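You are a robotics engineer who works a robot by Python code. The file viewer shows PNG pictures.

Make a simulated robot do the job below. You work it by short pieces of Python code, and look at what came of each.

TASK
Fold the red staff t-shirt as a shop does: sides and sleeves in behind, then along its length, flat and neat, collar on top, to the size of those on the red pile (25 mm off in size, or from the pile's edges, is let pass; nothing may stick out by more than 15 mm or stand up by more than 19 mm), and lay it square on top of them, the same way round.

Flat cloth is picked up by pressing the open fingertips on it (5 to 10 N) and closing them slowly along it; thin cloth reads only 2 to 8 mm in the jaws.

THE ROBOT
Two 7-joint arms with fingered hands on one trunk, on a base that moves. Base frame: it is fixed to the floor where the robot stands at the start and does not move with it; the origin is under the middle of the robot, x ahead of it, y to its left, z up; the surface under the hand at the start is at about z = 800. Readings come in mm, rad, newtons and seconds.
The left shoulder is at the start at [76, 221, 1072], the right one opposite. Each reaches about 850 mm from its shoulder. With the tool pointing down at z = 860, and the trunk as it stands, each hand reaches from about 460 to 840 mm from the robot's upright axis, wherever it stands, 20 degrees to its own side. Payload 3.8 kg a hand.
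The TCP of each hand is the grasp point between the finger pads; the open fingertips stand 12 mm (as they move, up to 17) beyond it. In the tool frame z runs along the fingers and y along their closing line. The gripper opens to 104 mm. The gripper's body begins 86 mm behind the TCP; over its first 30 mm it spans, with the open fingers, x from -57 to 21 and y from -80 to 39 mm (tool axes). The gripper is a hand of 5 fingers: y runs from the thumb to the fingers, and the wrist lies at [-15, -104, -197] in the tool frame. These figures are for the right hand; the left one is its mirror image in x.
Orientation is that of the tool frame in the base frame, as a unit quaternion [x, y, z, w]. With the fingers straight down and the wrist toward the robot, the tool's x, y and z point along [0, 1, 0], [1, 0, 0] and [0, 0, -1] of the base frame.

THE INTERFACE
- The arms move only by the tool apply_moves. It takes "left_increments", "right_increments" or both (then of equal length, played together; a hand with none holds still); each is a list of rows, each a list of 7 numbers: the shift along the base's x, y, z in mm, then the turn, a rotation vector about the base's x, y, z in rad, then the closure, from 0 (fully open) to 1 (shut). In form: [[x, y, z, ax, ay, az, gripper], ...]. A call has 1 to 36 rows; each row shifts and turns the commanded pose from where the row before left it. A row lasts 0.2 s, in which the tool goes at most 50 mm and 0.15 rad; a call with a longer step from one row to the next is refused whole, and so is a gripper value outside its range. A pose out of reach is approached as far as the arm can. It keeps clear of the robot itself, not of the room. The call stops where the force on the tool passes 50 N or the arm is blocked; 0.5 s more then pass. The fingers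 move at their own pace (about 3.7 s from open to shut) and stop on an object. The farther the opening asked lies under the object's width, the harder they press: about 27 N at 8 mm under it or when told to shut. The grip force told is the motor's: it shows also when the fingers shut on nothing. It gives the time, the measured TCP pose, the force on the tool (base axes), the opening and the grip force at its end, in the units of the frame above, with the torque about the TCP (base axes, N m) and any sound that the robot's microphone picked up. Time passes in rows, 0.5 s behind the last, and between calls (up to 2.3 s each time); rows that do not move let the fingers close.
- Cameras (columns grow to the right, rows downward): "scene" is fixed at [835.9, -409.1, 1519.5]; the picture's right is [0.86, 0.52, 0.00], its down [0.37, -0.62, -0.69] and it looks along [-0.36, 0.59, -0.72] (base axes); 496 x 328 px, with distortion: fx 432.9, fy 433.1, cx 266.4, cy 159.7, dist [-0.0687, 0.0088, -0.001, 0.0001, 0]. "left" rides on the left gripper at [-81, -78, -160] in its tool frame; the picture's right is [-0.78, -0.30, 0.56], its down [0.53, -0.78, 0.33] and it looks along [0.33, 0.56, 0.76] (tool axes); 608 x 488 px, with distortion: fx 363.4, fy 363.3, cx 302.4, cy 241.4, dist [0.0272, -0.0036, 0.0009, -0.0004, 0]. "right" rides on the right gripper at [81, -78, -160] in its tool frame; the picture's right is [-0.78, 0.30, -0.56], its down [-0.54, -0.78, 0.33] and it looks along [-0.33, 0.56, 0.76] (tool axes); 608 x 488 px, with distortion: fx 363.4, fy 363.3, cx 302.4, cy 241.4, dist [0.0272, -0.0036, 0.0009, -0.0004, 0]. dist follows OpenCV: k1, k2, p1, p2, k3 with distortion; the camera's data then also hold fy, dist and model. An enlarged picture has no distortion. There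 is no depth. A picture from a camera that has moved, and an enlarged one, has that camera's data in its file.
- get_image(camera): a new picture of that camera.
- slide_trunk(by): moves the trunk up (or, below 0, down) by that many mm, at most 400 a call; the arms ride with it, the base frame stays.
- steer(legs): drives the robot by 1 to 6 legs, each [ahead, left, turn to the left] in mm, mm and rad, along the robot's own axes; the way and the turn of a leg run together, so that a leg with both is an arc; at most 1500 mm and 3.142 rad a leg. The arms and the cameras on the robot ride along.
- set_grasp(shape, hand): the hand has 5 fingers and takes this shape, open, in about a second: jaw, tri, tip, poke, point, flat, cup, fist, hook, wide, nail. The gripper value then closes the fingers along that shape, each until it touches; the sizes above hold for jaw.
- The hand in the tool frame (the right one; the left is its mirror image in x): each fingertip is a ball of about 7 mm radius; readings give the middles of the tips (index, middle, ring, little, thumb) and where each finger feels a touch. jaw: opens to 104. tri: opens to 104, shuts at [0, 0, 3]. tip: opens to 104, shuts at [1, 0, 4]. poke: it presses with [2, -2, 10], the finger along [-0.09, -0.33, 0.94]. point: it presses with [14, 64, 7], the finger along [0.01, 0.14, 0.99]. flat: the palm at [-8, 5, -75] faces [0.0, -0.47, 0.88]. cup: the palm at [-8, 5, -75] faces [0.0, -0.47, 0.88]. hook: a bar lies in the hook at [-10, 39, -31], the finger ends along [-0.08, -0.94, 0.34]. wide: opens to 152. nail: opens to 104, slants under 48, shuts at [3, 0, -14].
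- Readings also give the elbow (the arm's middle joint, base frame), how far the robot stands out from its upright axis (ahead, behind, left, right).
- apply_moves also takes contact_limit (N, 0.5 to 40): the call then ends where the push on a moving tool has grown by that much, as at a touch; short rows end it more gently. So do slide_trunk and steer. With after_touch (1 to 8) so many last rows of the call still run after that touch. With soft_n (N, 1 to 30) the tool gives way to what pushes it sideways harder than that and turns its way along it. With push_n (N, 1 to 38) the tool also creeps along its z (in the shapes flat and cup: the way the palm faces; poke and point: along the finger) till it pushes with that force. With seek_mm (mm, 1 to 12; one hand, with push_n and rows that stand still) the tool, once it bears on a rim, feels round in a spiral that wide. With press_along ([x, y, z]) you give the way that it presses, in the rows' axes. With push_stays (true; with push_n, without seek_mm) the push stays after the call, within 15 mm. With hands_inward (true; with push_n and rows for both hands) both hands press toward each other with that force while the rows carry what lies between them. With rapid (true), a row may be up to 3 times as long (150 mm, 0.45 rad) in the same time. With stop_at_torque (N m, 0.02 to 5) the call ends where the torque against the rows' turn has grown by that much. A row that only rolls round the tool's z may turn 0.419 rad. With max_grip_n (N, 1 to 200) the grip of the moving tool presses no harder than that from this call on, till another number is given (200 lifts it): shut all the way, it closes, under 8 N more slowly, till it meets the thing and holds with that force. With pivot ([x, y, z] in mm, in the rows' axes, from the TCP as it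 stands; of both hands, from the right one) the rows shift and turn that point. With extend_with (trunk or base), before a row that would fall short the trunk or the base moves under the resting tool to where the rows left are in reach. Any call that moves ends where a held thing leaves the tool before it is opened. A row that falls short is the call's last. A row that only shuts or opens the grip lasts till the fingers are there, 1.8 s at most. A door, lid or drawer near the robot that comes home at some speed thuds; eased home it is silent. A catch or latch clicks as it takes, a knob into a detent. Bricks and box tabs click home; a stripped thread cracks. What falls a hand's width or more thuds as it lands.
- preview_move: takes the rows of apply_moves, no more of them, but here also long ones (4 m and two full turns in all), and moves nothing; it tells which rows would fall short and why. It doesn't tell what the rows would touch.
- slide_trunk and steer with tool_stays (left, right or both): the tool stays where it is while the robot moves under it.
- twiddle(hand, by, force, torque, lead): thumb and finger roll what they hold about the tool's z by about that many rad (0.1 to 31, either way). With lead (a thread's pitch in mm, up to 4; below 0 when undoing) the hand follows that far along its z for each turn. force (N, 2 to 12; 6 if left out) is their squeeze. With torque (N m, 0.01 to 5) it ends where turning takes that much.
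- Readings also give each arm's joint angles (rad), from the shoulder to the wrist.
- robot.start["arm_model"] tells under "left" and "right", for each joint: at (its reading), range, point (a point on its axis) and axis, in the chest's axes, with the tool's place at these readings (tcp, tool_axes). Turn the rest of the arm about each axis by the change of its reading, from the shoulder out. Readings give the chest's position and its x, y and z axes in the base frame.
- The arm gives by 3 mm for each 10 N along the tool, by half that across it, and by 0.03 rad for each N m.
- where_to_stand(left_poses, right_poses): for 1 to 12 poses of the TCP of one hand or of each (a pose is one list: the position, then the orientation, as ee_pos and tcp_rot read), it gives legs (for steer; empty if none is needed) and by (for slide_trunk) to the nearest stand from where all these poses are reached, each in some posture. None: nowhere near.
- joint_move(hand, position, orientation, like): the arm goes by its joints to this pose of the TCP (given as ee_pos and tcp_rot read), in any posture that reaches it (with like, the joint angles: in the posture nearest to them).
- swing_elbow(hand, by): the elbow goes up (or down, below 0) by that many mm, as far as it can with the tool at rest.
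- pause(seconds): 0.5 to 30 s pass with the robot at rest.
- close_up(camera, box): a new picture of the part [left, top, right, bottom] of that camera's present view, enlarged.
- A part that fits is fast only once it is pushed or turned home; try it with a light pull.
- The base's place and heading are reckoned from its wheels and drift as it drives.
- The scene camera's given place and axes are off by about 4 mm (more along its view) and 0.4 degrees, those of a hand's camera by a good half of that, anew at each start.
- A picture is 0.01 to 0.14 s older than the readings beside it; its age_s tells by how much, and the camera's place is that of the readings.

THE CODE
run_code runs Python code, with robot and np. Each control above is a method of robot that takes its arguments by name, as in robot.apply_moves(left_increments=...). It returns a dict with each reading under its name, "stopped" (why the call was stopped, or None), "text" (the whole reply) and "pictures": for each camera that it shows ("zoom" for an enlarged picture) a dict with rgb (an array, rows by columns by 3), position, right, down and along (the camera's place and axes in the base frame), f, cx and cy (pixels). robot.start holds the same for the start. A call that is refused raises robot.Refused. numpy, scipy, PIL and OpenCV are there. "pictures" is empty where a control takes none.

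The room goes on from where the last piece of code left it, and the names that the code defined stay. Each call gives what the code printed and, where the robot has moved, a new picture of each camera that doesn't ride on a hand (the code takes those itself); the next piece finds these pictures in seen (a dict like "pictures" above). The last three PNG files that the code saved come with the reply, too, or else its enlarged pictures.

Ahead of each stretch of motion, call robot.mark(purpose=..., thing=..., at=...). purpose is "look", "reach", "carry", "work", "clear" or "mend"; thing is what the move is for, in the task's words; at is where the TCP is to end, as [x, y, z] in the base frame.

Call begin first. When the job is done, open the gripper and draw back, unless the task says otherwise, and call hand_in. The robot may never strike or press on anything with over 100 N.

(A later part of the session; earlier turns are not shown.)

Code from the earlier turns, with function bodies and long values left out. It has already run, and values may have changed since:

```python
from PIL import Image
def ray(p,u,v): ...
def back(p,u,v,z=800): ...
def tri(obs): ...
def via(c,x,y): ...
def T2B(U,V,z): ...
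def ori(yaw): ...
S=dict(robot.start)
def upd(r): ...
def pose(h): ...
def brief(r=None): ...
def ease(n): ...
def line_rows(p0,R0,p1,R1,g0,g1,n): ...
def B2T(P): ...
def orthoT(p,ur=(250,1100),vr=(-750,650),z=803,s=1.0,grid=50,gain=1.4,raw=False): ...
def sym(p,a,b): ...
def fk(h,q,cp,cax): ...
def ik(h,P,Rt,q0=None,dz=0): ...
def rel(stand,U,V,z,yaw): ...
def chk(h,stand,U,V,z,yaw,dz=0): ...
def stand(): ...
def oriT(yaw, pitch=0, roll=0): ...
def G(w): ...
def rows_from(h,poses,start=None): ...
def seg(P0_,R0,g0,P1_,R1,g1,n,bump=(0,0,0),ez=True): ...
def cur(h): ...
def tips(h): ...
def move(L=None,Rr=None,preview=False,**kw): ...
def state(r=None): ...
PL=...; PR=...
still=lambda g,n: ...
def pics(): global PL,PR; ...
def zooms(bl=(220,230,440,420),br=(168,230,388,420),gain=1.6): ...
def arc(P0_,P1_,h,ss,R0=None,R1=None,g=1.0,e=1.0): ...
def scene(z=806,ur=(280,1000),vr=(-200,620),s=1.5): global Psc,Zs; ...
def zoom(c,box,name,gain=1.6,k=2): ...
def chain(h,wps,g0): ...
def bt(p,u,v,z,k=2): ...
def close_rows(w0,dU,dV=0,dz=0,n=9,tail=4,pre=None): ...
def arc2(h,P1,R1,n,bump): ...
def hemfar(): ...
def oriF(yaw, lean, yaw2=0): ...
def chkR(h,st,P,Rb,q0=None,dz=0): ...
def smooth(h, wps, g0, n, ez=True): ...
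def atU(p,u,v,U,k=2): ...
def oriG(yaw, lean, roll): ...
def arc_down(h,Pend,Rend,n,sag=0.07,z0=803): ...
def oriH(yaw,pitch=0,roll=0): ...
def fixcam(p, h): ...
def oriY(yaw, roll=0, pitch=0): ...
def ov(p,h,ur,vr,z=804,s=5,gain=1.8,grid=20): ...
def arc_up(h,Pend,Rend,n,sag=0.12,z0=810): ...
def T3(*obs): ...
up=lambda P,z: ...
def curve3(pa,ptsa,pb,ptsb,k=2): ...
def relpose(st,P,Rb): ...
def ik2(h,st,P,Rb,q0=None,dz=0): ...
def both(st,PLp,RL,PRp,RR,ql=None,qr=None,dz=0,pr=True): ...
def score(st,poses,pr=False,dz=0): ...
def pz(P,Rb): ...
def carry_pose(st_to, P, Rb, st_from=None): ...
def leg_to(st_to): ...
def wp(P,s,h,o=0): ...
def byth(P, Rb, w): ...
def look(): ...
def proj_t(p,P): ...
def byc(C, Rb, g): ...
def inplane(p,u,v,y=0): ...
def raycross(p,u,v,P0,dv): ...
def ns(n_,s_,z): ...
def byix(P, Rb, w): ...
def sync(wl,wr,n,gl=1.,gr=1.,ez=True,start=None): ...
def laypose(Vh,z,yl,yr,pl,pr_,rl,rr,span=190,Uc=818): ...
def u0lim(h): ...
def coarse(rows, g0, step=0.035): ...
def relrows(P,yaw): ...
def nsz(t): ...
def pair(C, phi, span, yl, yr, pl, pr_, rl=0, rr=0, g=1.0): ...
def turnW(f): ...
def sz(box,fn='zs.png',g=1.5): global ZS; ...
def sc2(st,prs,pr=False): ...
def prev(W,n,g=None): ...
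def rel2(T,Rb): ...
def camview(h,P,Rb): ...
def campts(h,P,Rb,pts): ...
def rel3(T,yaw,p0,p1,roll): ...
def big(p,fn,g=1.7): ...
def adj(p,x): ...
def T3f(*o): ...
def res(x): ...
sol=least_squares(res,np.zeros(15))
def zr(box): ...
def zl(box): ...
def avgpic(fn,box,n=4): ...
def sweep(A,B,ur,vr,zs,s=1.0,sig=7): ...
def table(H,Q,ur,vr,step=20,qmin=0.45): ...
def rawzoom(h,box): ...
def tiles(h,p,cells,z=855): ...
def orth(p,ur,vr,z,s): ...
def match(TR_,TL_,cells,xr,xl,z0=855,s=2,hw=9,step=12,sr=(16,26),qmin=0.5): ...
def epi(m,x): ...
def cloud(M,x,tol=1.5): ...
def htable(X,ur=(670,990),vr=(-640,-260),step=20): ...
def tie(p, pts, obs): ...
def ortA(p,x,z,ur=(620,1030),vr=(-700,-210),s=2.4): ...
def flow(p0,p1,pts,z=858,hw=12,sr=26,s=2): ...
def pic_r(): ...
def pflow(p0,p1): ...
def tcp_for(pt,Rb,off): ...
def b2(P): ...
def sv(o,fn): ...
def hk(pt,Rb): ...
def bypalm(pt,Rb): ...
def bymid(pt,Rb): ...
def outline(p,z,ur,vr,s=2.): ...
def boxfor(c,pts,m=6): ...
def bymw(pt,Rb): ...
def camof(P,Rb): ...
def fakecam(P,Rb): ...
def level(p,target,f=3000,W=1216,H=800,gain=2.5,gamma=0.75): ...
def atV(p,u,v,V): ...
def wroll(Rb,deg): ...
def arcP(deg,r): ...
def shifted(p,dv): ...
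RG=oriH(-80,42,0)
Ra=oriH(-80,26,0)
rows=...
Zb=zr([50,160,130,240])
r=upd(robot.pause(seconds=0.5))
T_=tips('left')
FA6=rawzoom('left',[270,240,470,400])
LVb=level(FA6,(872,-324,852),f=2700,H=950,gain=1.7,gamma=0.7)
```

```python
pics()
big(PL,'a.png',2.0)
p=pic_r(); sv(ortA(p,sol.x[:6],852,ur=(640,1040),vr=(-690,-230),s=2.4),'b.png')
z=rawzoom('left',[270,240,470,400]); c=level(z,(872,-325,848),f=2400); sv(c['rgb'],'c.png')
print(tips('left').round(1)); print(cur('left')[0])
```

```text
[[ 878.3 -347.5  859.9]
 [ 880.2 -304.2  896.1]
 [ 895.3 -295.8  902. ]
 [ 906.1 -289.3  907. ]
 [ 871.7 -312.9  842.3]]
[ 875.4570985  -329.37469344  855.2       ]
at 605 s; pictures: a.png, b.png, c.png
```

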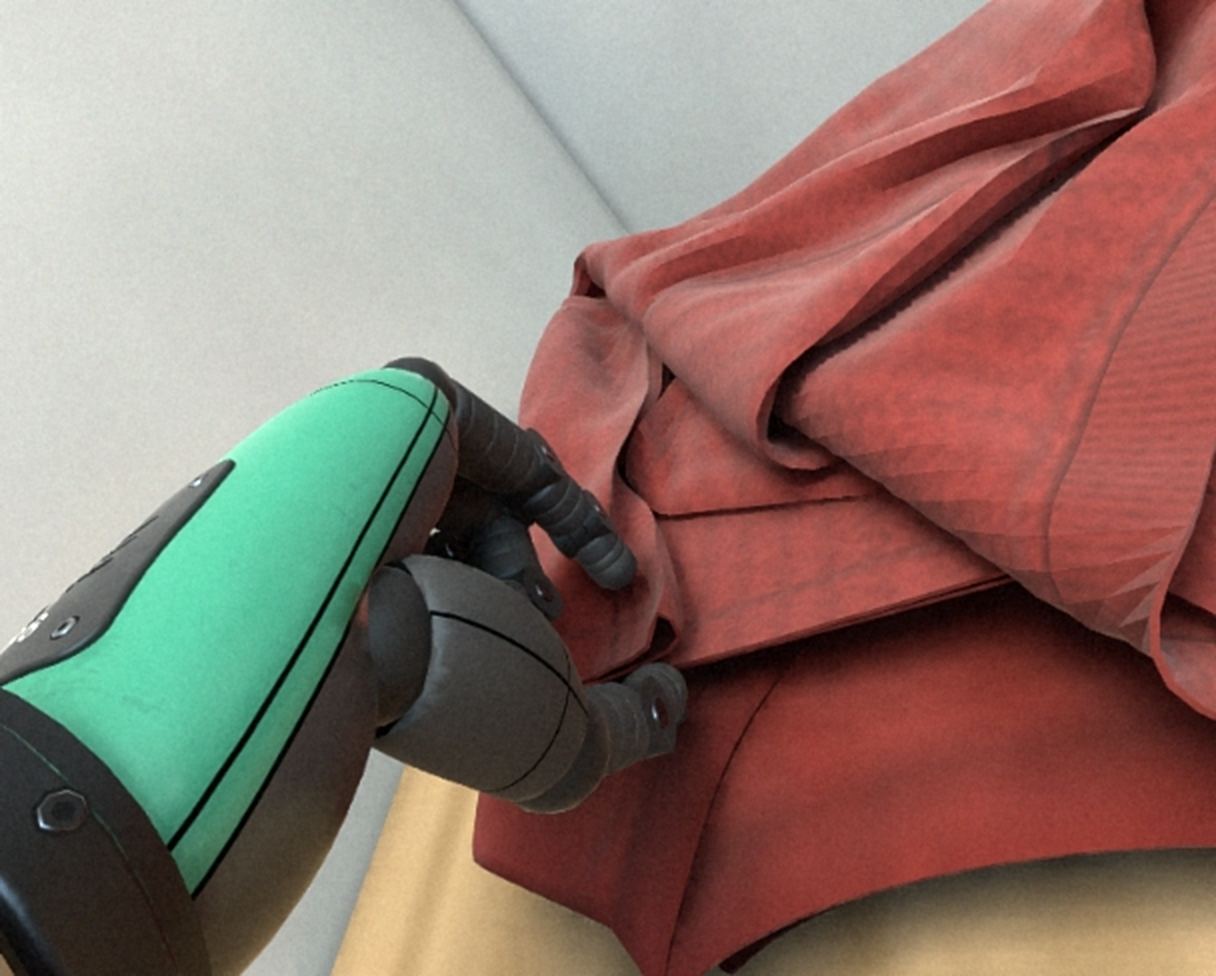

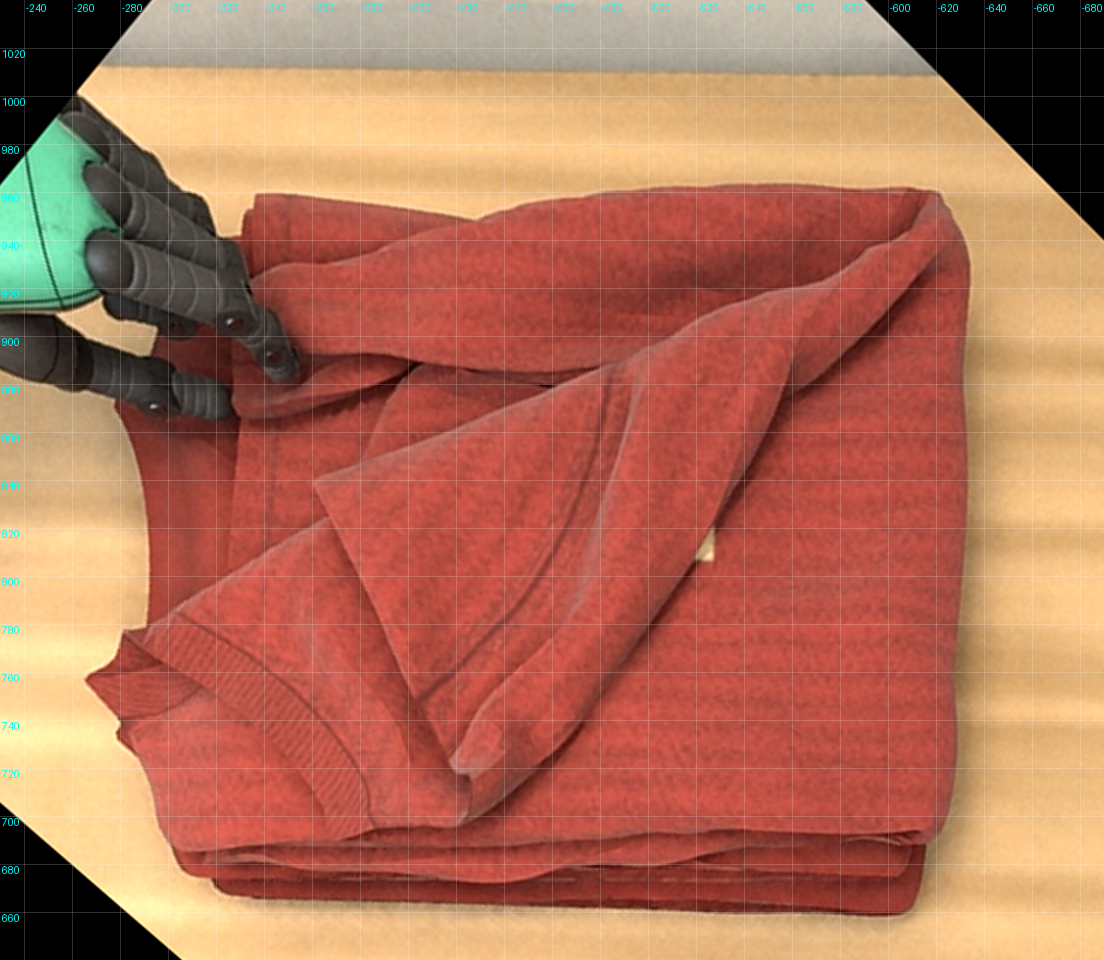

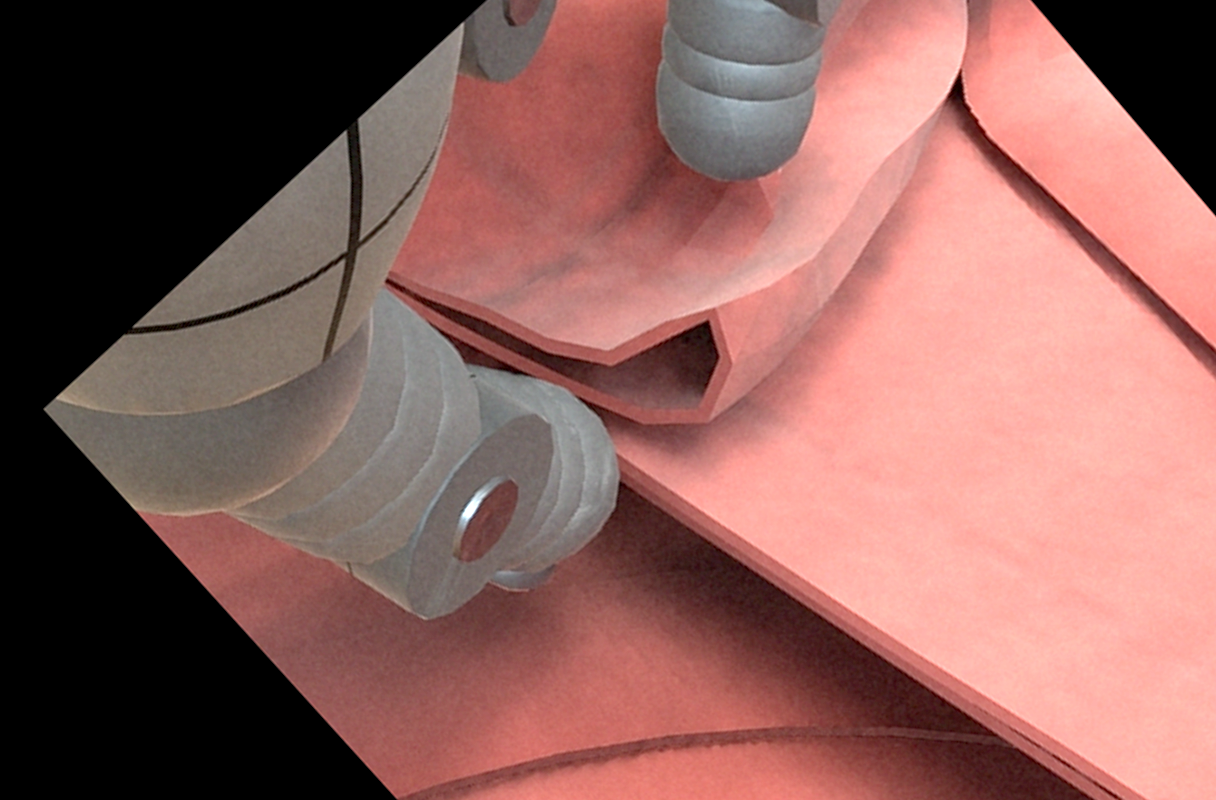

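```python
robot.mark(purpose='mend',thing='red staff t-shirt: hem corner of the far flap',at=b2((874,-328,851)))
L=[byth((872,-315,842.8),oriH(-80,30,0),21),
   byth((872,-317,843.2),oriH(-80,34,0),15),
   byth((872,-319,843.8),oriH(-80,38,0),9),
   byth((872,-320,844.2),oriH(-80,40,0),3)]
L+= [L[-1]]*2
print(move(L,preview=True))
r=move(L,max_grip_n=6)
print(tips('left').round(1))
z=rawzoom('left',[240,220,480,412]); c=level(z,(872,-325,848),f=2000); sv(c['rgb'],'c.png')
p=pic_r(); sv(ortA(p,sol.x[:6],852,ur=(780,1000),vr=(-520,-250),s=4),'b.png')
```

```text
every row is in reach
t 606.7 stopped: None
  left [ 872.8 -324.8  851.4] ypr [-79.4 -39.9  -0.5] F [-0.3, 0.4, 0.6] w 7.6 gf 3.6
  right [ 564.9 -522.4 1162.2] ypr [-59.   33.   30.1] F [1.1, 0.0, -0.1] w 43.7 gf 0.0
[[ 873.1 -332.5  854.1]
 [ 875.8 -289.6  885.2]
 [ 890.2 -278.8  890.4]
 [ 900.2 -272.3  894.4]
 [ 871.1 -320.5  844.8]]
at 607 s; pictures: scene, c.png, b.png
```

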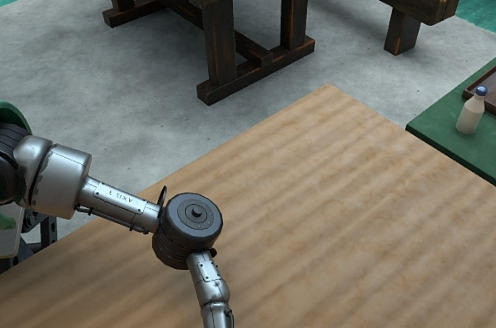

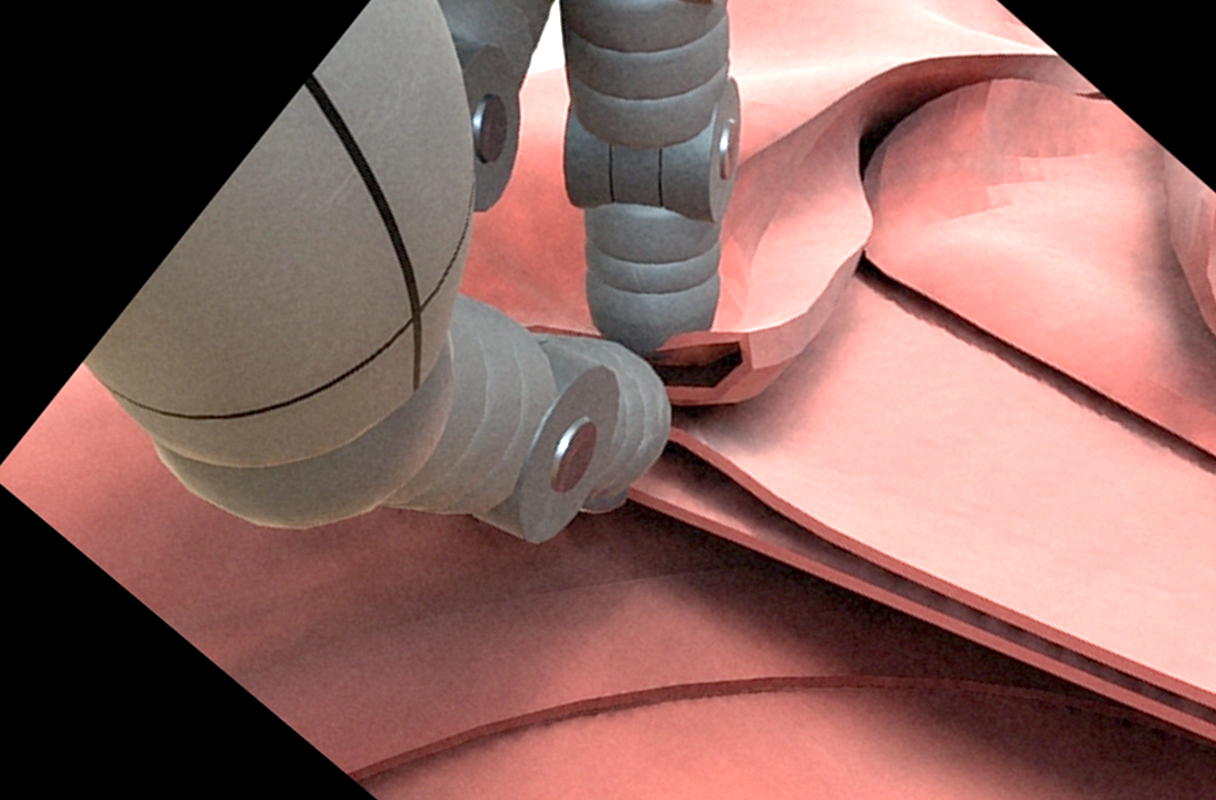

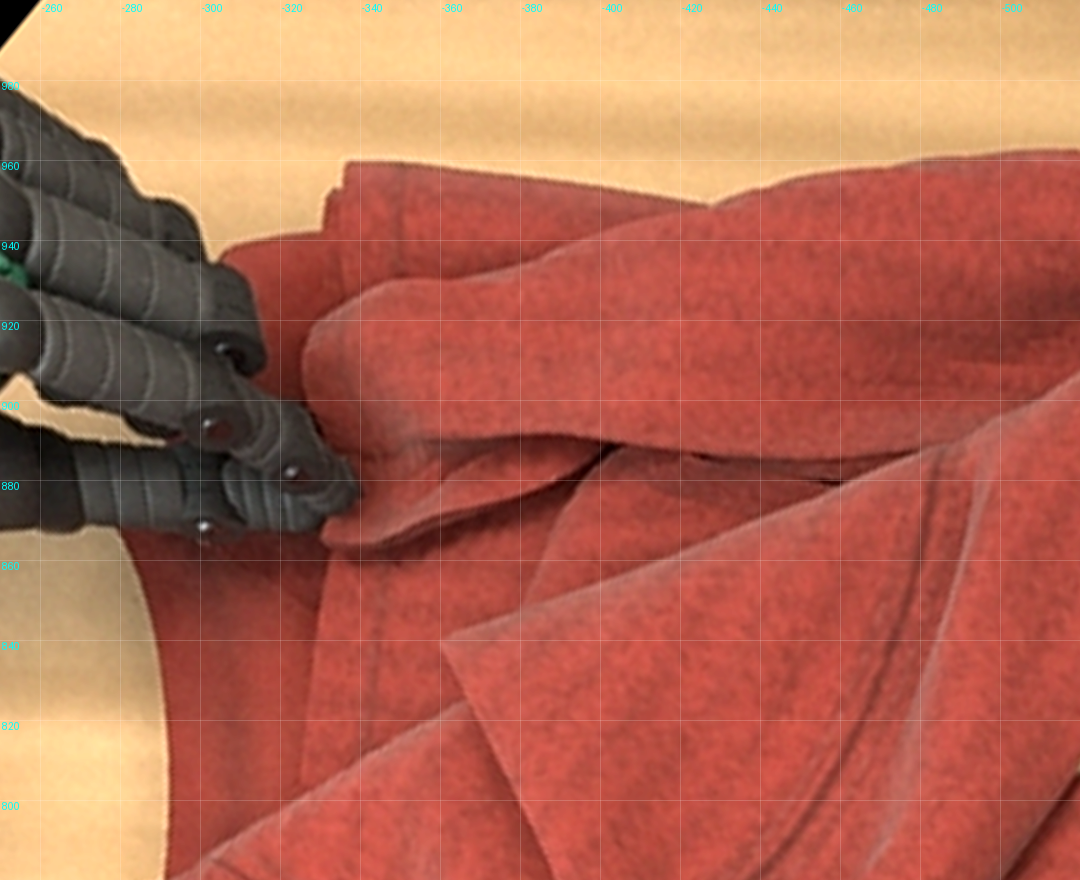

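```python
P0,R0=cur('left')
R0=oriH(-80,40,0)
g=G(3)
L=[(P0+np.array([-1,0,4]),R0,g),(P0+np.array([-2.5,0.5,9]),R0,g),(P0+np.array([-4,1,14]),R0,g)]
r=move(L)
print(tips('left').round(1))
z=rawzoom('left',[240,220,480,412]); c=level(z,(872,-325,855),f=2000); sv(c['rgb'],'c.png')
p=pic_r(); sv(ortA(p,sol.x[:6],852,ur=(780,1000),vr=(-520,-250),s=4),'b.png')
```

```text
t 608.5 stopped: stopped in row 3 (left hand): the held thing left the tool; the commanded pose is now the measured one
  left [ 868.3 -324.3  865. ] ypr [-80.4 -40.3   0.2] F [-0.2, 0.3, 0.5] w 0.9 gf 0.1
  right [ 564.9 -522.4 1162.1] ypr [-59.   33.   30.1] F [1.0, -0.1, -0.1] w 43.7 gf 0.0
[[ 868.5 -333.   866.9]
 [ 871.4 -289.   901.4]
 [ 885.2 -277.6  905.2]
 [ 895.6 -271.7  908. ]
 [ 867.3 -319.   857.1]]
at 609 s; pictures: scene, c.png, b.png
```

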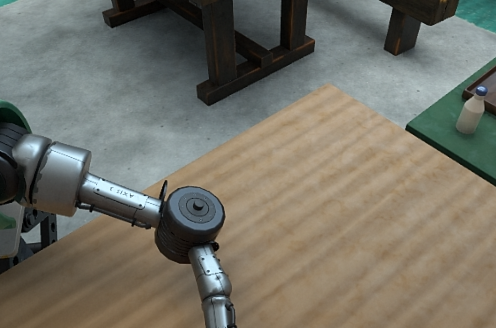

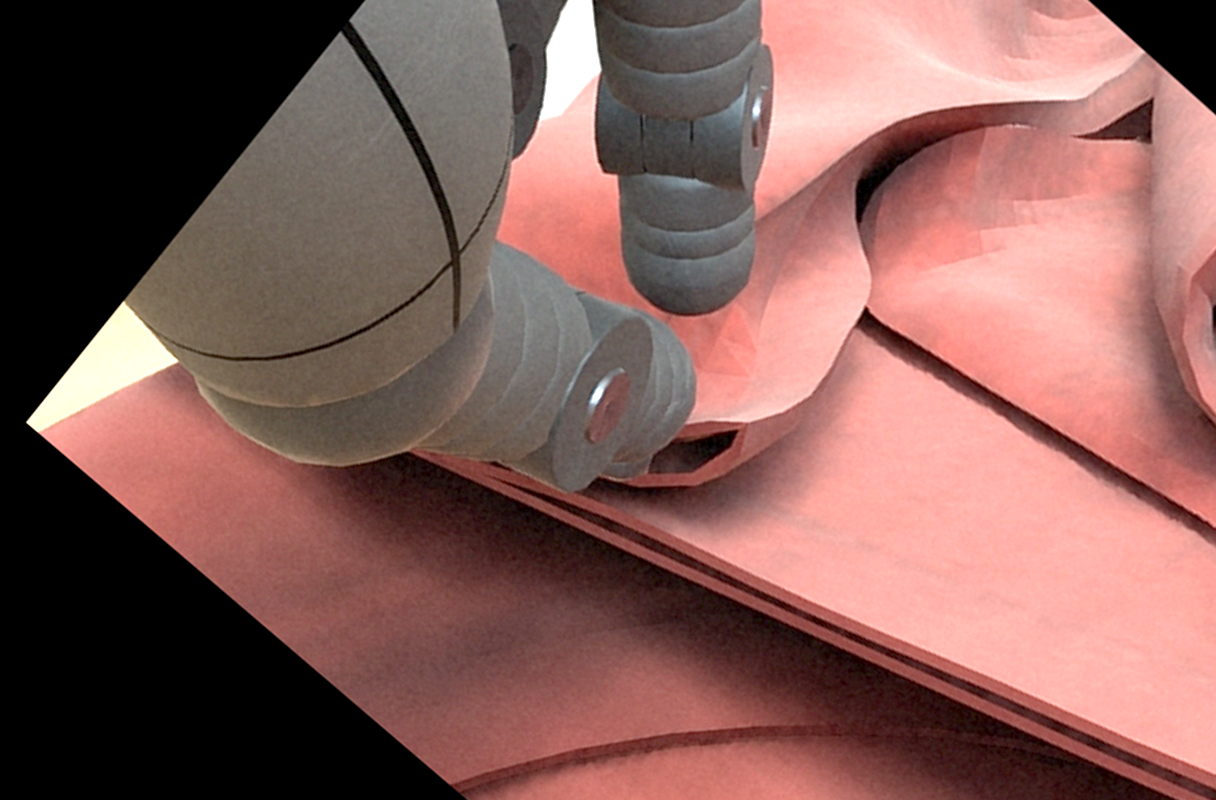

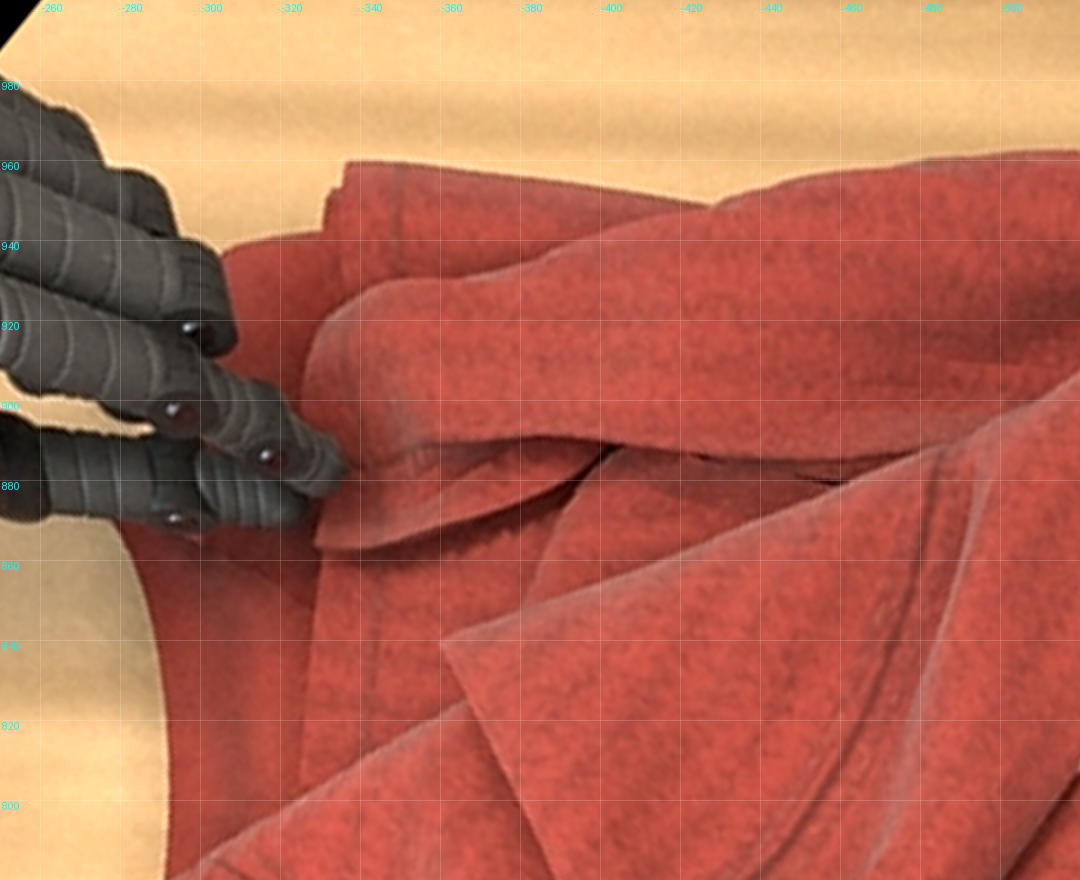

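```python
zL=rawzoom('left',[230,120,450,360]); cL=level(zL,(885,-400,858),f=1900,H=900,gain=2.0); sv(cL['rgb'],'c.png')
bx=boxfor(fixcam(PR,'right'),[(840,-300,850),(970,-300,860),(840,-500,850),(970,-500,870)]); print(bx)
zR=zr(bx); cR=level(zR,(895,-400,858),f=3600,H=900,gain=1.9,gamma=0.9); sv(cR['rgb'],'b.png')
```

```text
[12, 74, 186, 248]
at 609 s; pictures: c.png, b.png
```

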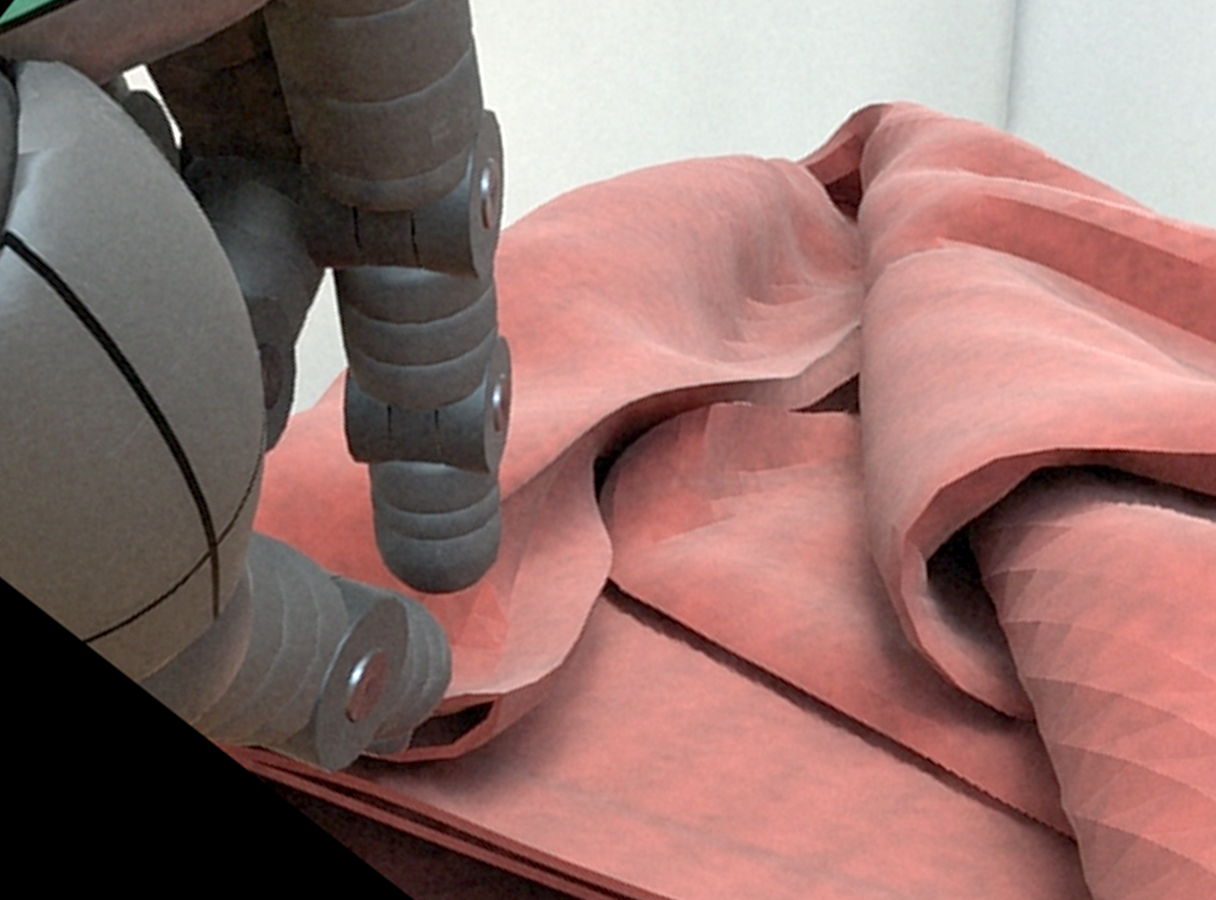

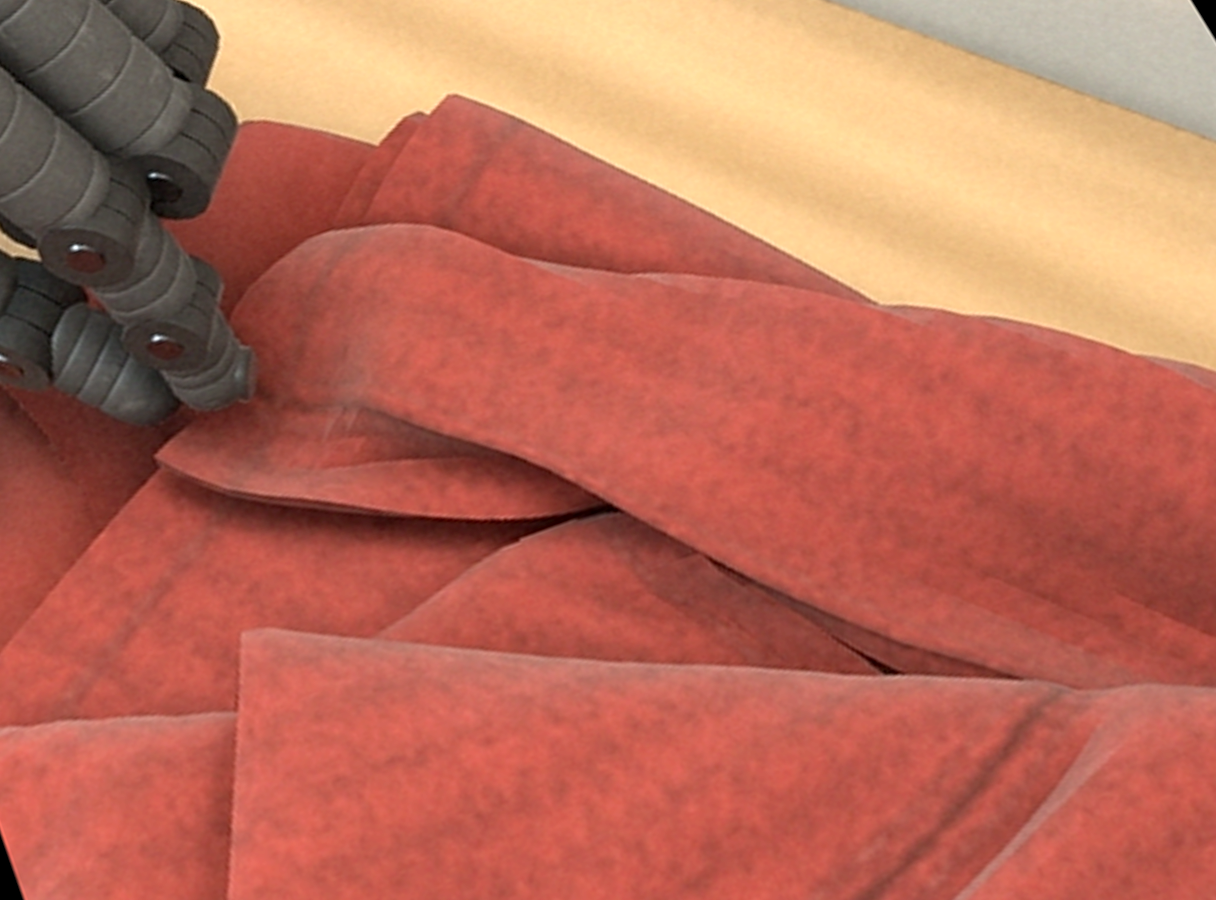

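```python
state(dict(time=S.get('time'),stopped=None,text=''))
cRs=shifted(cR,(-4.5,3,-2.5))
print('mouth',T3((cL,497,697),(cRs,157,457)))
print('dogear sleeve corner',T3((cL,917,520),(cRs,243,632)))
def curve3(ptsL,polyR):
    polyR=np.array(polyR,float); t=np.linspace(0,len(polyR)-1,300)
    pr=np.c_[np.interp(t,range(len(polyR)),polyR[:,0]),np.interp(t,range(len(polyR)),polyR[:,1])]
    for (u,v) in ptsL:
        res=[tri([(cL,u,v),(cRs,a,b)]) for a,b in pr]
        e=np.array([np.max(x[1]) for x in res]); i=e.argmin()
        print((u,v),'->',np.round(B2T(res[i][0]),1),'err',e[i].round(2),'R px',pr[i].round())
print('rim'); curve3([(530,685),(560,665),(595,615),(610,570),(608,535),(595,490)],[(157,457),(230,490),(330,505),(450,518),(550,515),(605,505)])
print('seam'); curve3([(505,497),(560,455),(610,415),(680,388),(740,380),(800,373),(858,325)],[(260,400),(355,405),(450,437),(540,465),(610,503),(700,553),(800,600),(900,640),(1040,680)])
print('cuff edge'); curve3([(615,585),(700,635),(800,690)],[(375,637),(450,580),(520,538),(605,512)])
```

```text
t 608.5 stopped: None
  left [ 868.3 -324.3  865. ] ypr [-80.4 -40.3   0.2] F [-0.2, 0.3, 0.5] w 0.9 gf 0.1
  right [ 564.9 -522.4 1162.1] ypr [-59.   33.   30.1] F [1.0, -0.1, -0.1] w 43.7 gf 0.0
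  | 
mouth (array([ 857.2, -328.1,  854.5]), array([0.8, 0.8]))
dogear sleeve corner (array([ 825.8, -363.9,  868. ]), array([0.9, 0.9]))
rim
(530, 685) -> [ 855.6 -330.7  855.7] err 0.01 R px [166. 461.]
(560, 665) -> [ 876.3 -371.7  838. ] err 0.0 R px [441. 517.]
(595, 615) -> [ 873.4 -375.7  844. ] err 0.0 R px [453. 518.]
(610, 570) -> [ 848.4 -334.7  868.3] err 0.0 R px [157. 457.]
(608, 535) -> [ 882.6 -395.6  847.2] err 0.01 R px [580. 510.]
(595, 490) -> [ 885.  -399.4  851.1] err 1.91 R px [605. 505.]
seam
(505, 497) -> [ 874.7 -357.3  864.9] err 0.45 R px [354. 405.]
(560, 455) -> [ 872.4 -365.4  868.5] err 0.0 R px [390. 417.]
(610, 415) -> [ 871.4 -376.   871. ] err 0.01 R px [443. 435.]
(680, 388) -> [ 873.5 -399.3  868.7] err 0.02 R px [575. 484.]
(740, 380) -> [ 872.7 -416.7  865.8] err 0.02 R px [669. 536.]
(800, 373) -> [ 873.2 -439.5  861.6] err 0.02 R px [797. 598.]
(858, 325) -> [ 870.3 -455.6  866.2] err 0.02 R px [882. 633.]
cuff edge
(615, 585) -> [ 878.3 -390.   842.4] err 0.0 R px [540. 532.]
(700, 635) -> [ 860.3 -379.7  842.5] err 0.01 R px [438. 589.]
(800, 690) -> [ 845.8 -374.7  841.1] err 1.76 R px [375. 637.]
at 609 s; pictures: none, as the robot has not moved
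```

```python
robot.mark(purpose='mend',thing='red staff t-shirt: seam edge of the far flap',at=b2((880,-380,871)))
Rg=oriH(-42,40,0)
w1=byth((856,-328,868),oriH(-64,40,0),22)
w2=byth((847,-347,859),oriH(-46,40,0),42)
w3=byth((856,-359,854.5),Rg,42)
w4=byth((866,-368,854),Rg,42)
L=smooth('left',[w1,w2,w3,w4],G(1),13)
print(move(L,preview=True))
r=move(L)
print(tips('left').round(1), S.get('left_elbow'))
z=rawzoom('left',[220,170,480,410]); c=level(z,(872,-375,862),f=1900,H=900,gain=2.0); sv(c['rgb'],'c.png')
zR=zr(bx); cR=level(zR,(895,-400,858),f=3600,H=900,gain=1.9,gamma=0.9); sv(cR['rgb'],'b.png')
```

```text
every row is in reach
t 612.3 stopped: None
  left [ 880.2 -381.7  874.8] ypr [-42.3 -40.1   0. ] F [0.0, 0.3, 0.8] w 39.1 gf 0.0
  right [ 564.7 -522.3 1162.6] ypr [-59.   33.   30.1] F [0.8, -0.1, -0.4] w 43.7 gf 0.0
[[ 896.7 -397.8  890.1]
 [ 862.1 -352.5  908.5]
 [ 867.4 -335.8  912.3]
 [ 870.8 -323.1  916.4]
 [ 865.4 -368.4  853.9]] [559.9, -138.0, 1062.0]
at 612 s; pictures: scene, c.png, b.png
```

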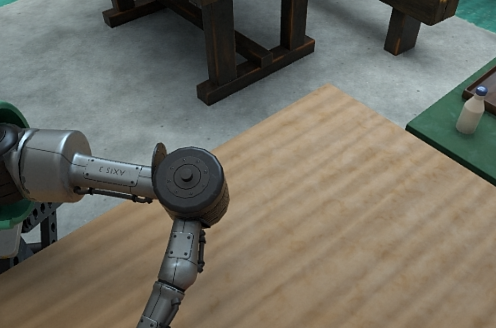

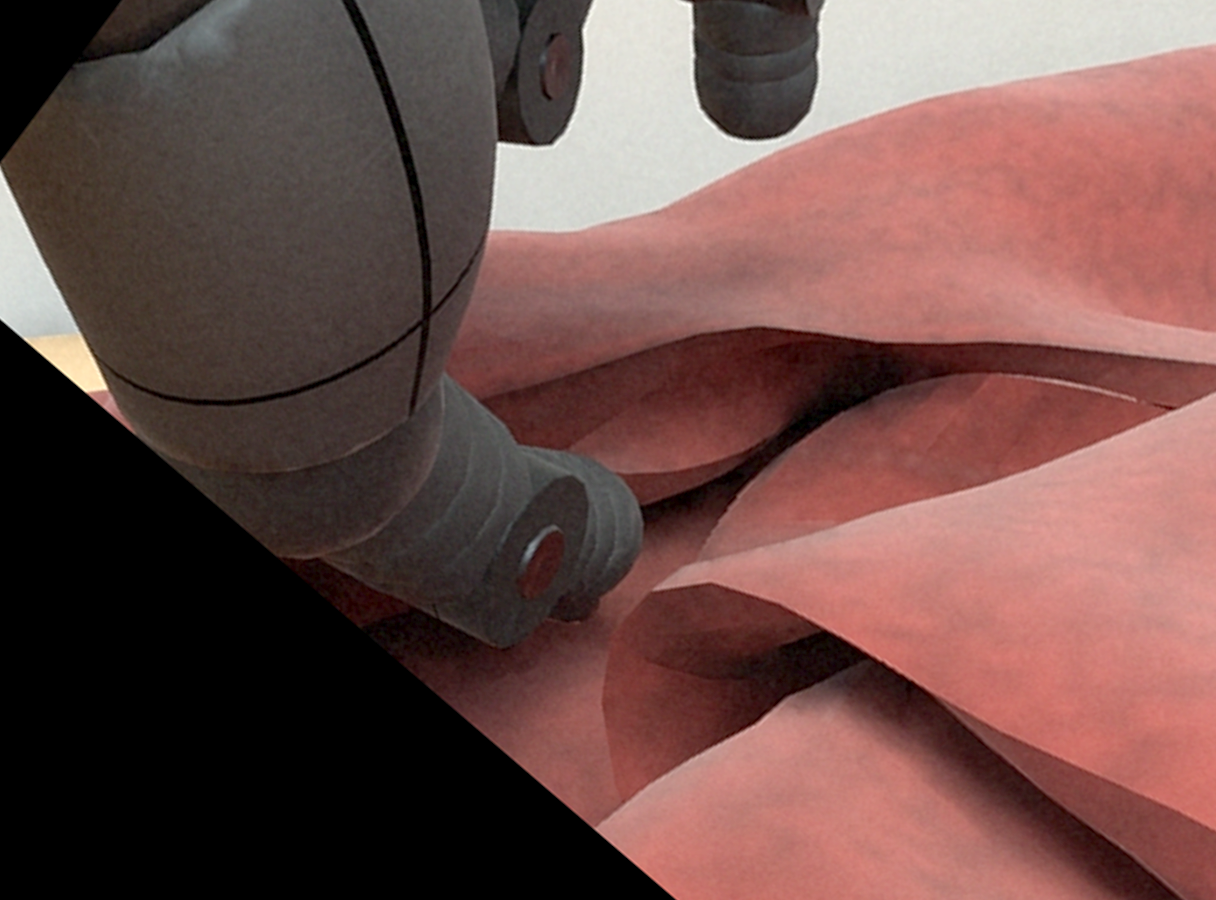

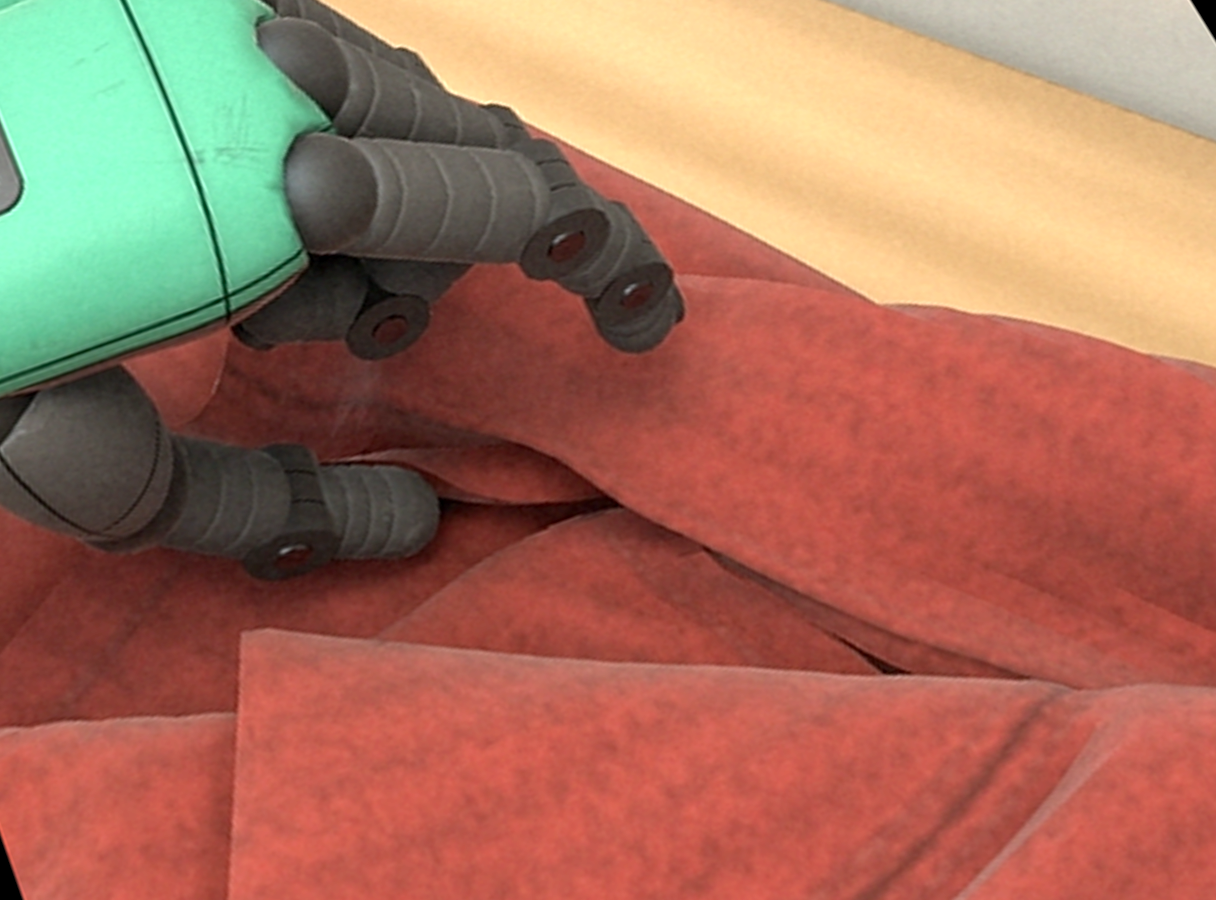

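```python
L=[byth((871,-374,853.8),oriH(-42,40,0),35),
   byth((875,-378,853.8),oriH(-42,41,0),29),
   byth((876,-380,854),oriH(-42,43,0),22),
   byth((875.5,-380,854.5),oriH(-42,45,0),15),
   byth((875,-379.5,855),oriH(-42,45,0),8),
   byth((874,-379,856),oriH(-42,45,0),2)]
L+=[L[-1]]*2
print(move(L,preview=True))
r=move(L,max_grip_n=8)
print(tips('left').round(1))
z=rawzoom('left',[220,170,480,410]); c=level(z,(872,-378,862),f=1900,H=900,gain=2.0); sv(c['rgb'],'c.png')
zR=zr(bx); cR=level(zR,(895,-400,858),f=3600,H=900,gain=1.9,gamma=0.9); sv(cR['rgb'],'b.png')
```

```text
every row is in reach
t 614.4 stopped: None
  left [ 878.3 -381.6  862.9] ypr [-42.  -44.9   0.2] F [0.1, -0.1, 0.9] w 0.0 gf 1.2
  right [ 565.  -522.5 1162.2] ypr [-59.   33.   30.1] F [1.2, -0.2, -0.3] w 43.7 gf 0.1
[[ 880.5 -386.8  863.2]
 [ 858.  -350.7  893.7]
 [ 863.  -333.8  897. ]
 [ 864.6 -320.9  900.7]
 [ 875.6 -378.1  853.4]]
at 615 s; pictures: scene, c.png, b.png
```

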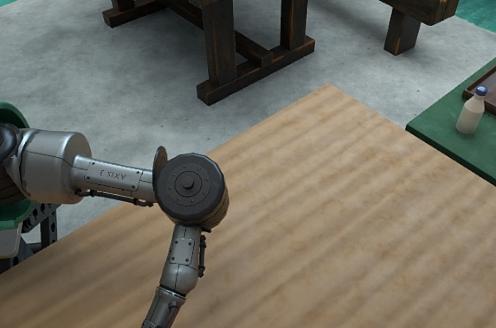

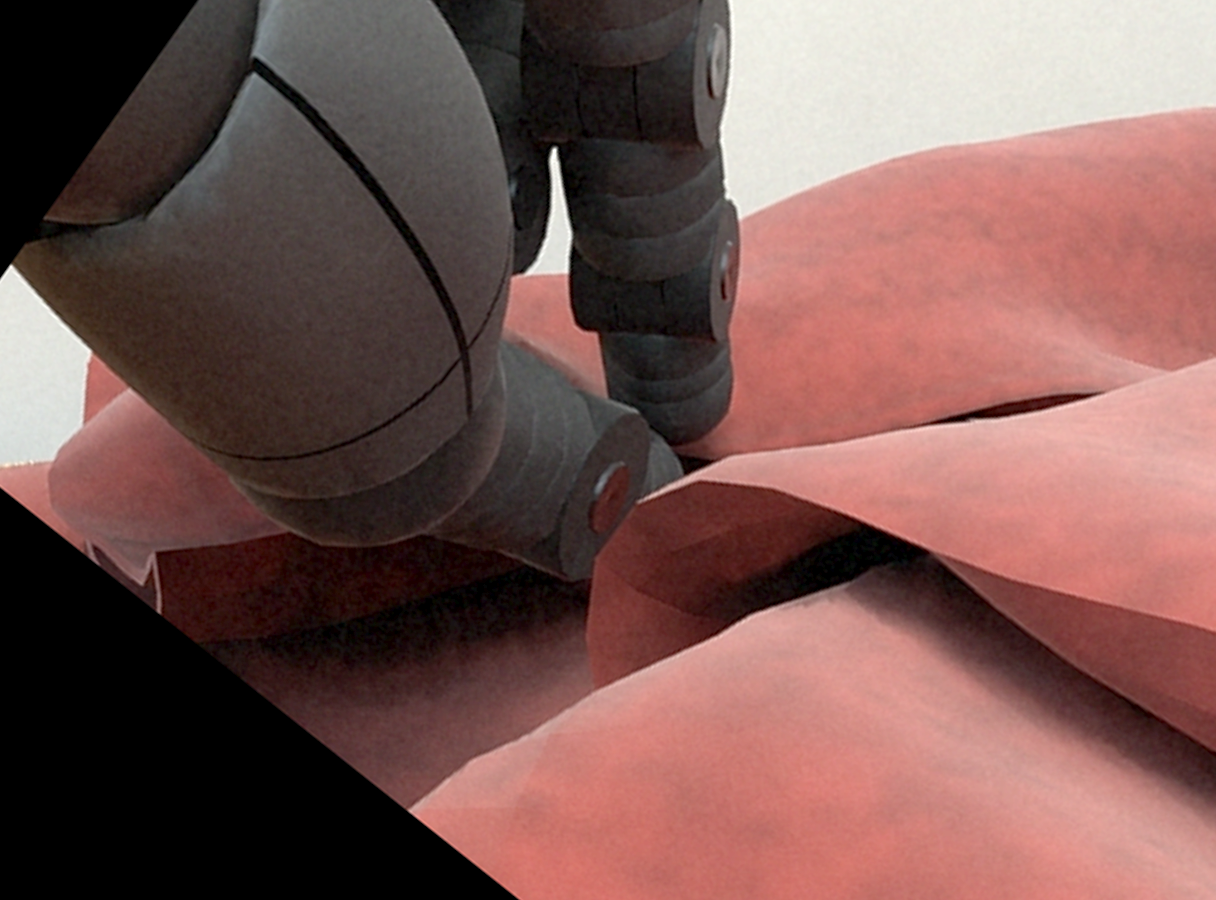

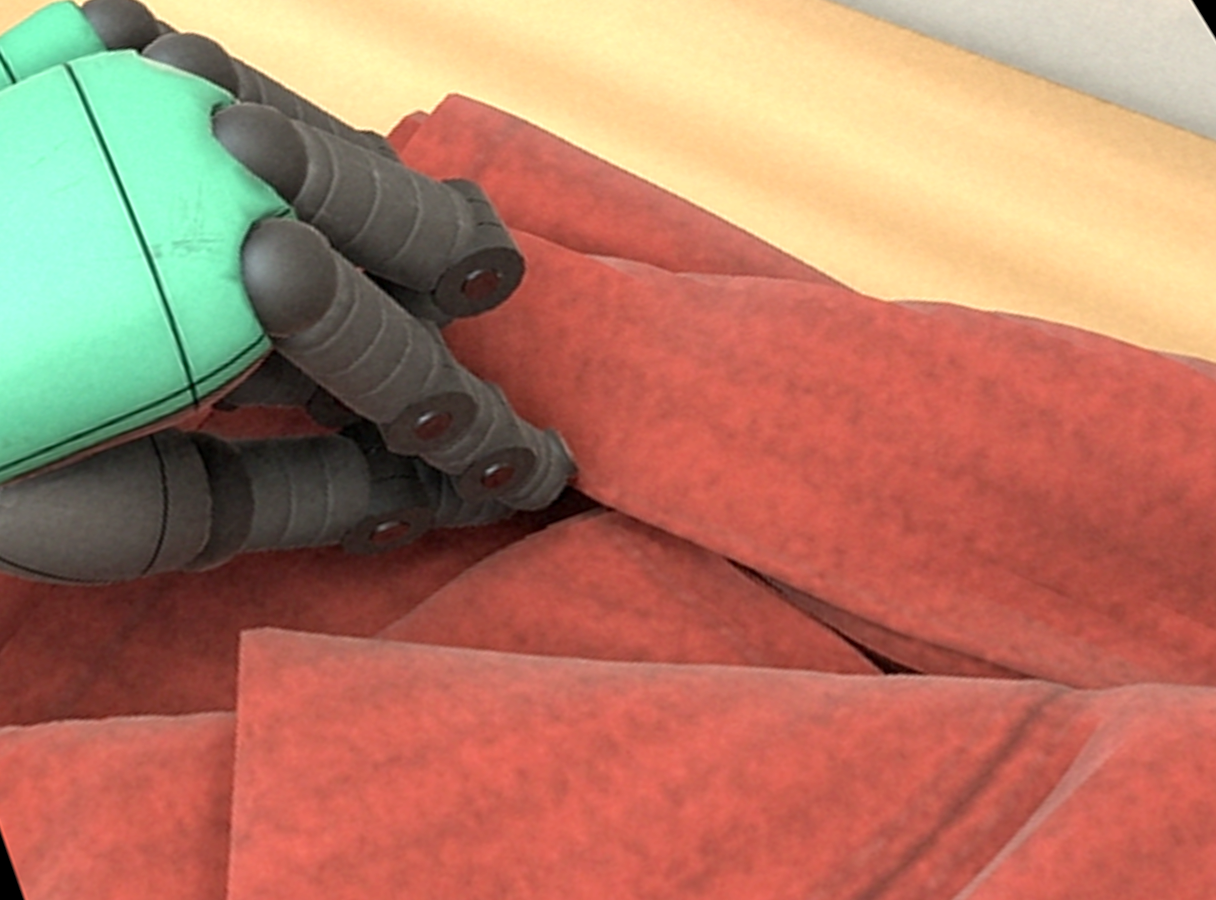

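```python
print(S['text'][:1500] if 'text' in S else '')
z=rawzoom('left',[290,260,400,360]); c=level(z,(878,-382,860),f=4500,H=900,gain=2.6); sv(c['rgb'],'c.png')
b=boxfor(fixcam(PR,'right'),[(855,-350,860),(915,-350,860),(855,-420,860),(915,-420,860)])
zR=zr(b); c2=level(zR,(884,-386,862),f=8000,H=900,gain=2.2,gamma=0.8); sv(c2['rgb'],'b.png')
```

```text
time: 614.4
left_ee_pos: [724.0, -626.8, 862.9]
left_tcp_rot: [0.891, 0.244, 0.102, 0.368]
left_force: [0.1, -0.1, 0.9]
left_mean force: [0.08, -0.18, 0.8]
left_wrist_torque: [0.11, 0.04, -0.01]
left_grip_width: 0.0
left_finger_force: 1.2
left_shape: tip
left_fingertips: [[-2.4, 3.8, 3.4], [9.5, -3.6, -47.1], [25.4, -6.7, -54.7], [36.1, -9.3, -62.5], [0.8, -9.8, 3.6]]
left_joint angles: [1.702, 1.4, -1.869, 1.897, 2.515, 0.454, -0.993]
left_elbow: [559.0, -137.9, 1053.0]
right_ee_pos: [382.9, -667.5, 1162.2]
right_tcp_rot: [0.928, 0.036, 0.215, -0.302]
right_force: [1.2, -0.2, -0.3]
right_mean force: [1.11, -0.11, -0.28]
right_wrist_torque: [0.05, 0.14, 0.06]
right_grip_width: 43.7
right_finger_force: 0.1
right_shape: tip
right_fingertips: [[-0.3, 28.8, 4.1], [-8.7, -3.9, -47.1], [-24.6, -7.4, -55.7], [-35.9, -8.7, -61.3], [0.0, -29.7, 2.7]]
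right_joint angles: [2.229, 0.475, -1.225, 1.609, 1.824, -1.669, 1.986]
right_elbow: [2.9, -781.9, 1189.9]
left joints allow a turn about the tool's z of: [0.175, -0.349]
trunk travel left (down, up): [-157.0, 299.0]
robot x, y, heading: [65.7, -325.0, -0.906]
stands out: [660.0, 340.0, 570.0, 400.0]
chest position: [90.9, -355.9, 1078.7]
chest axes: [[0.5955, -0.7687, -0.2335], [0.7905, 0.6124, -0.0001], [0.143, -0.1845, 0.9724]]
at 618 s; pictures: c.png, b.png
```

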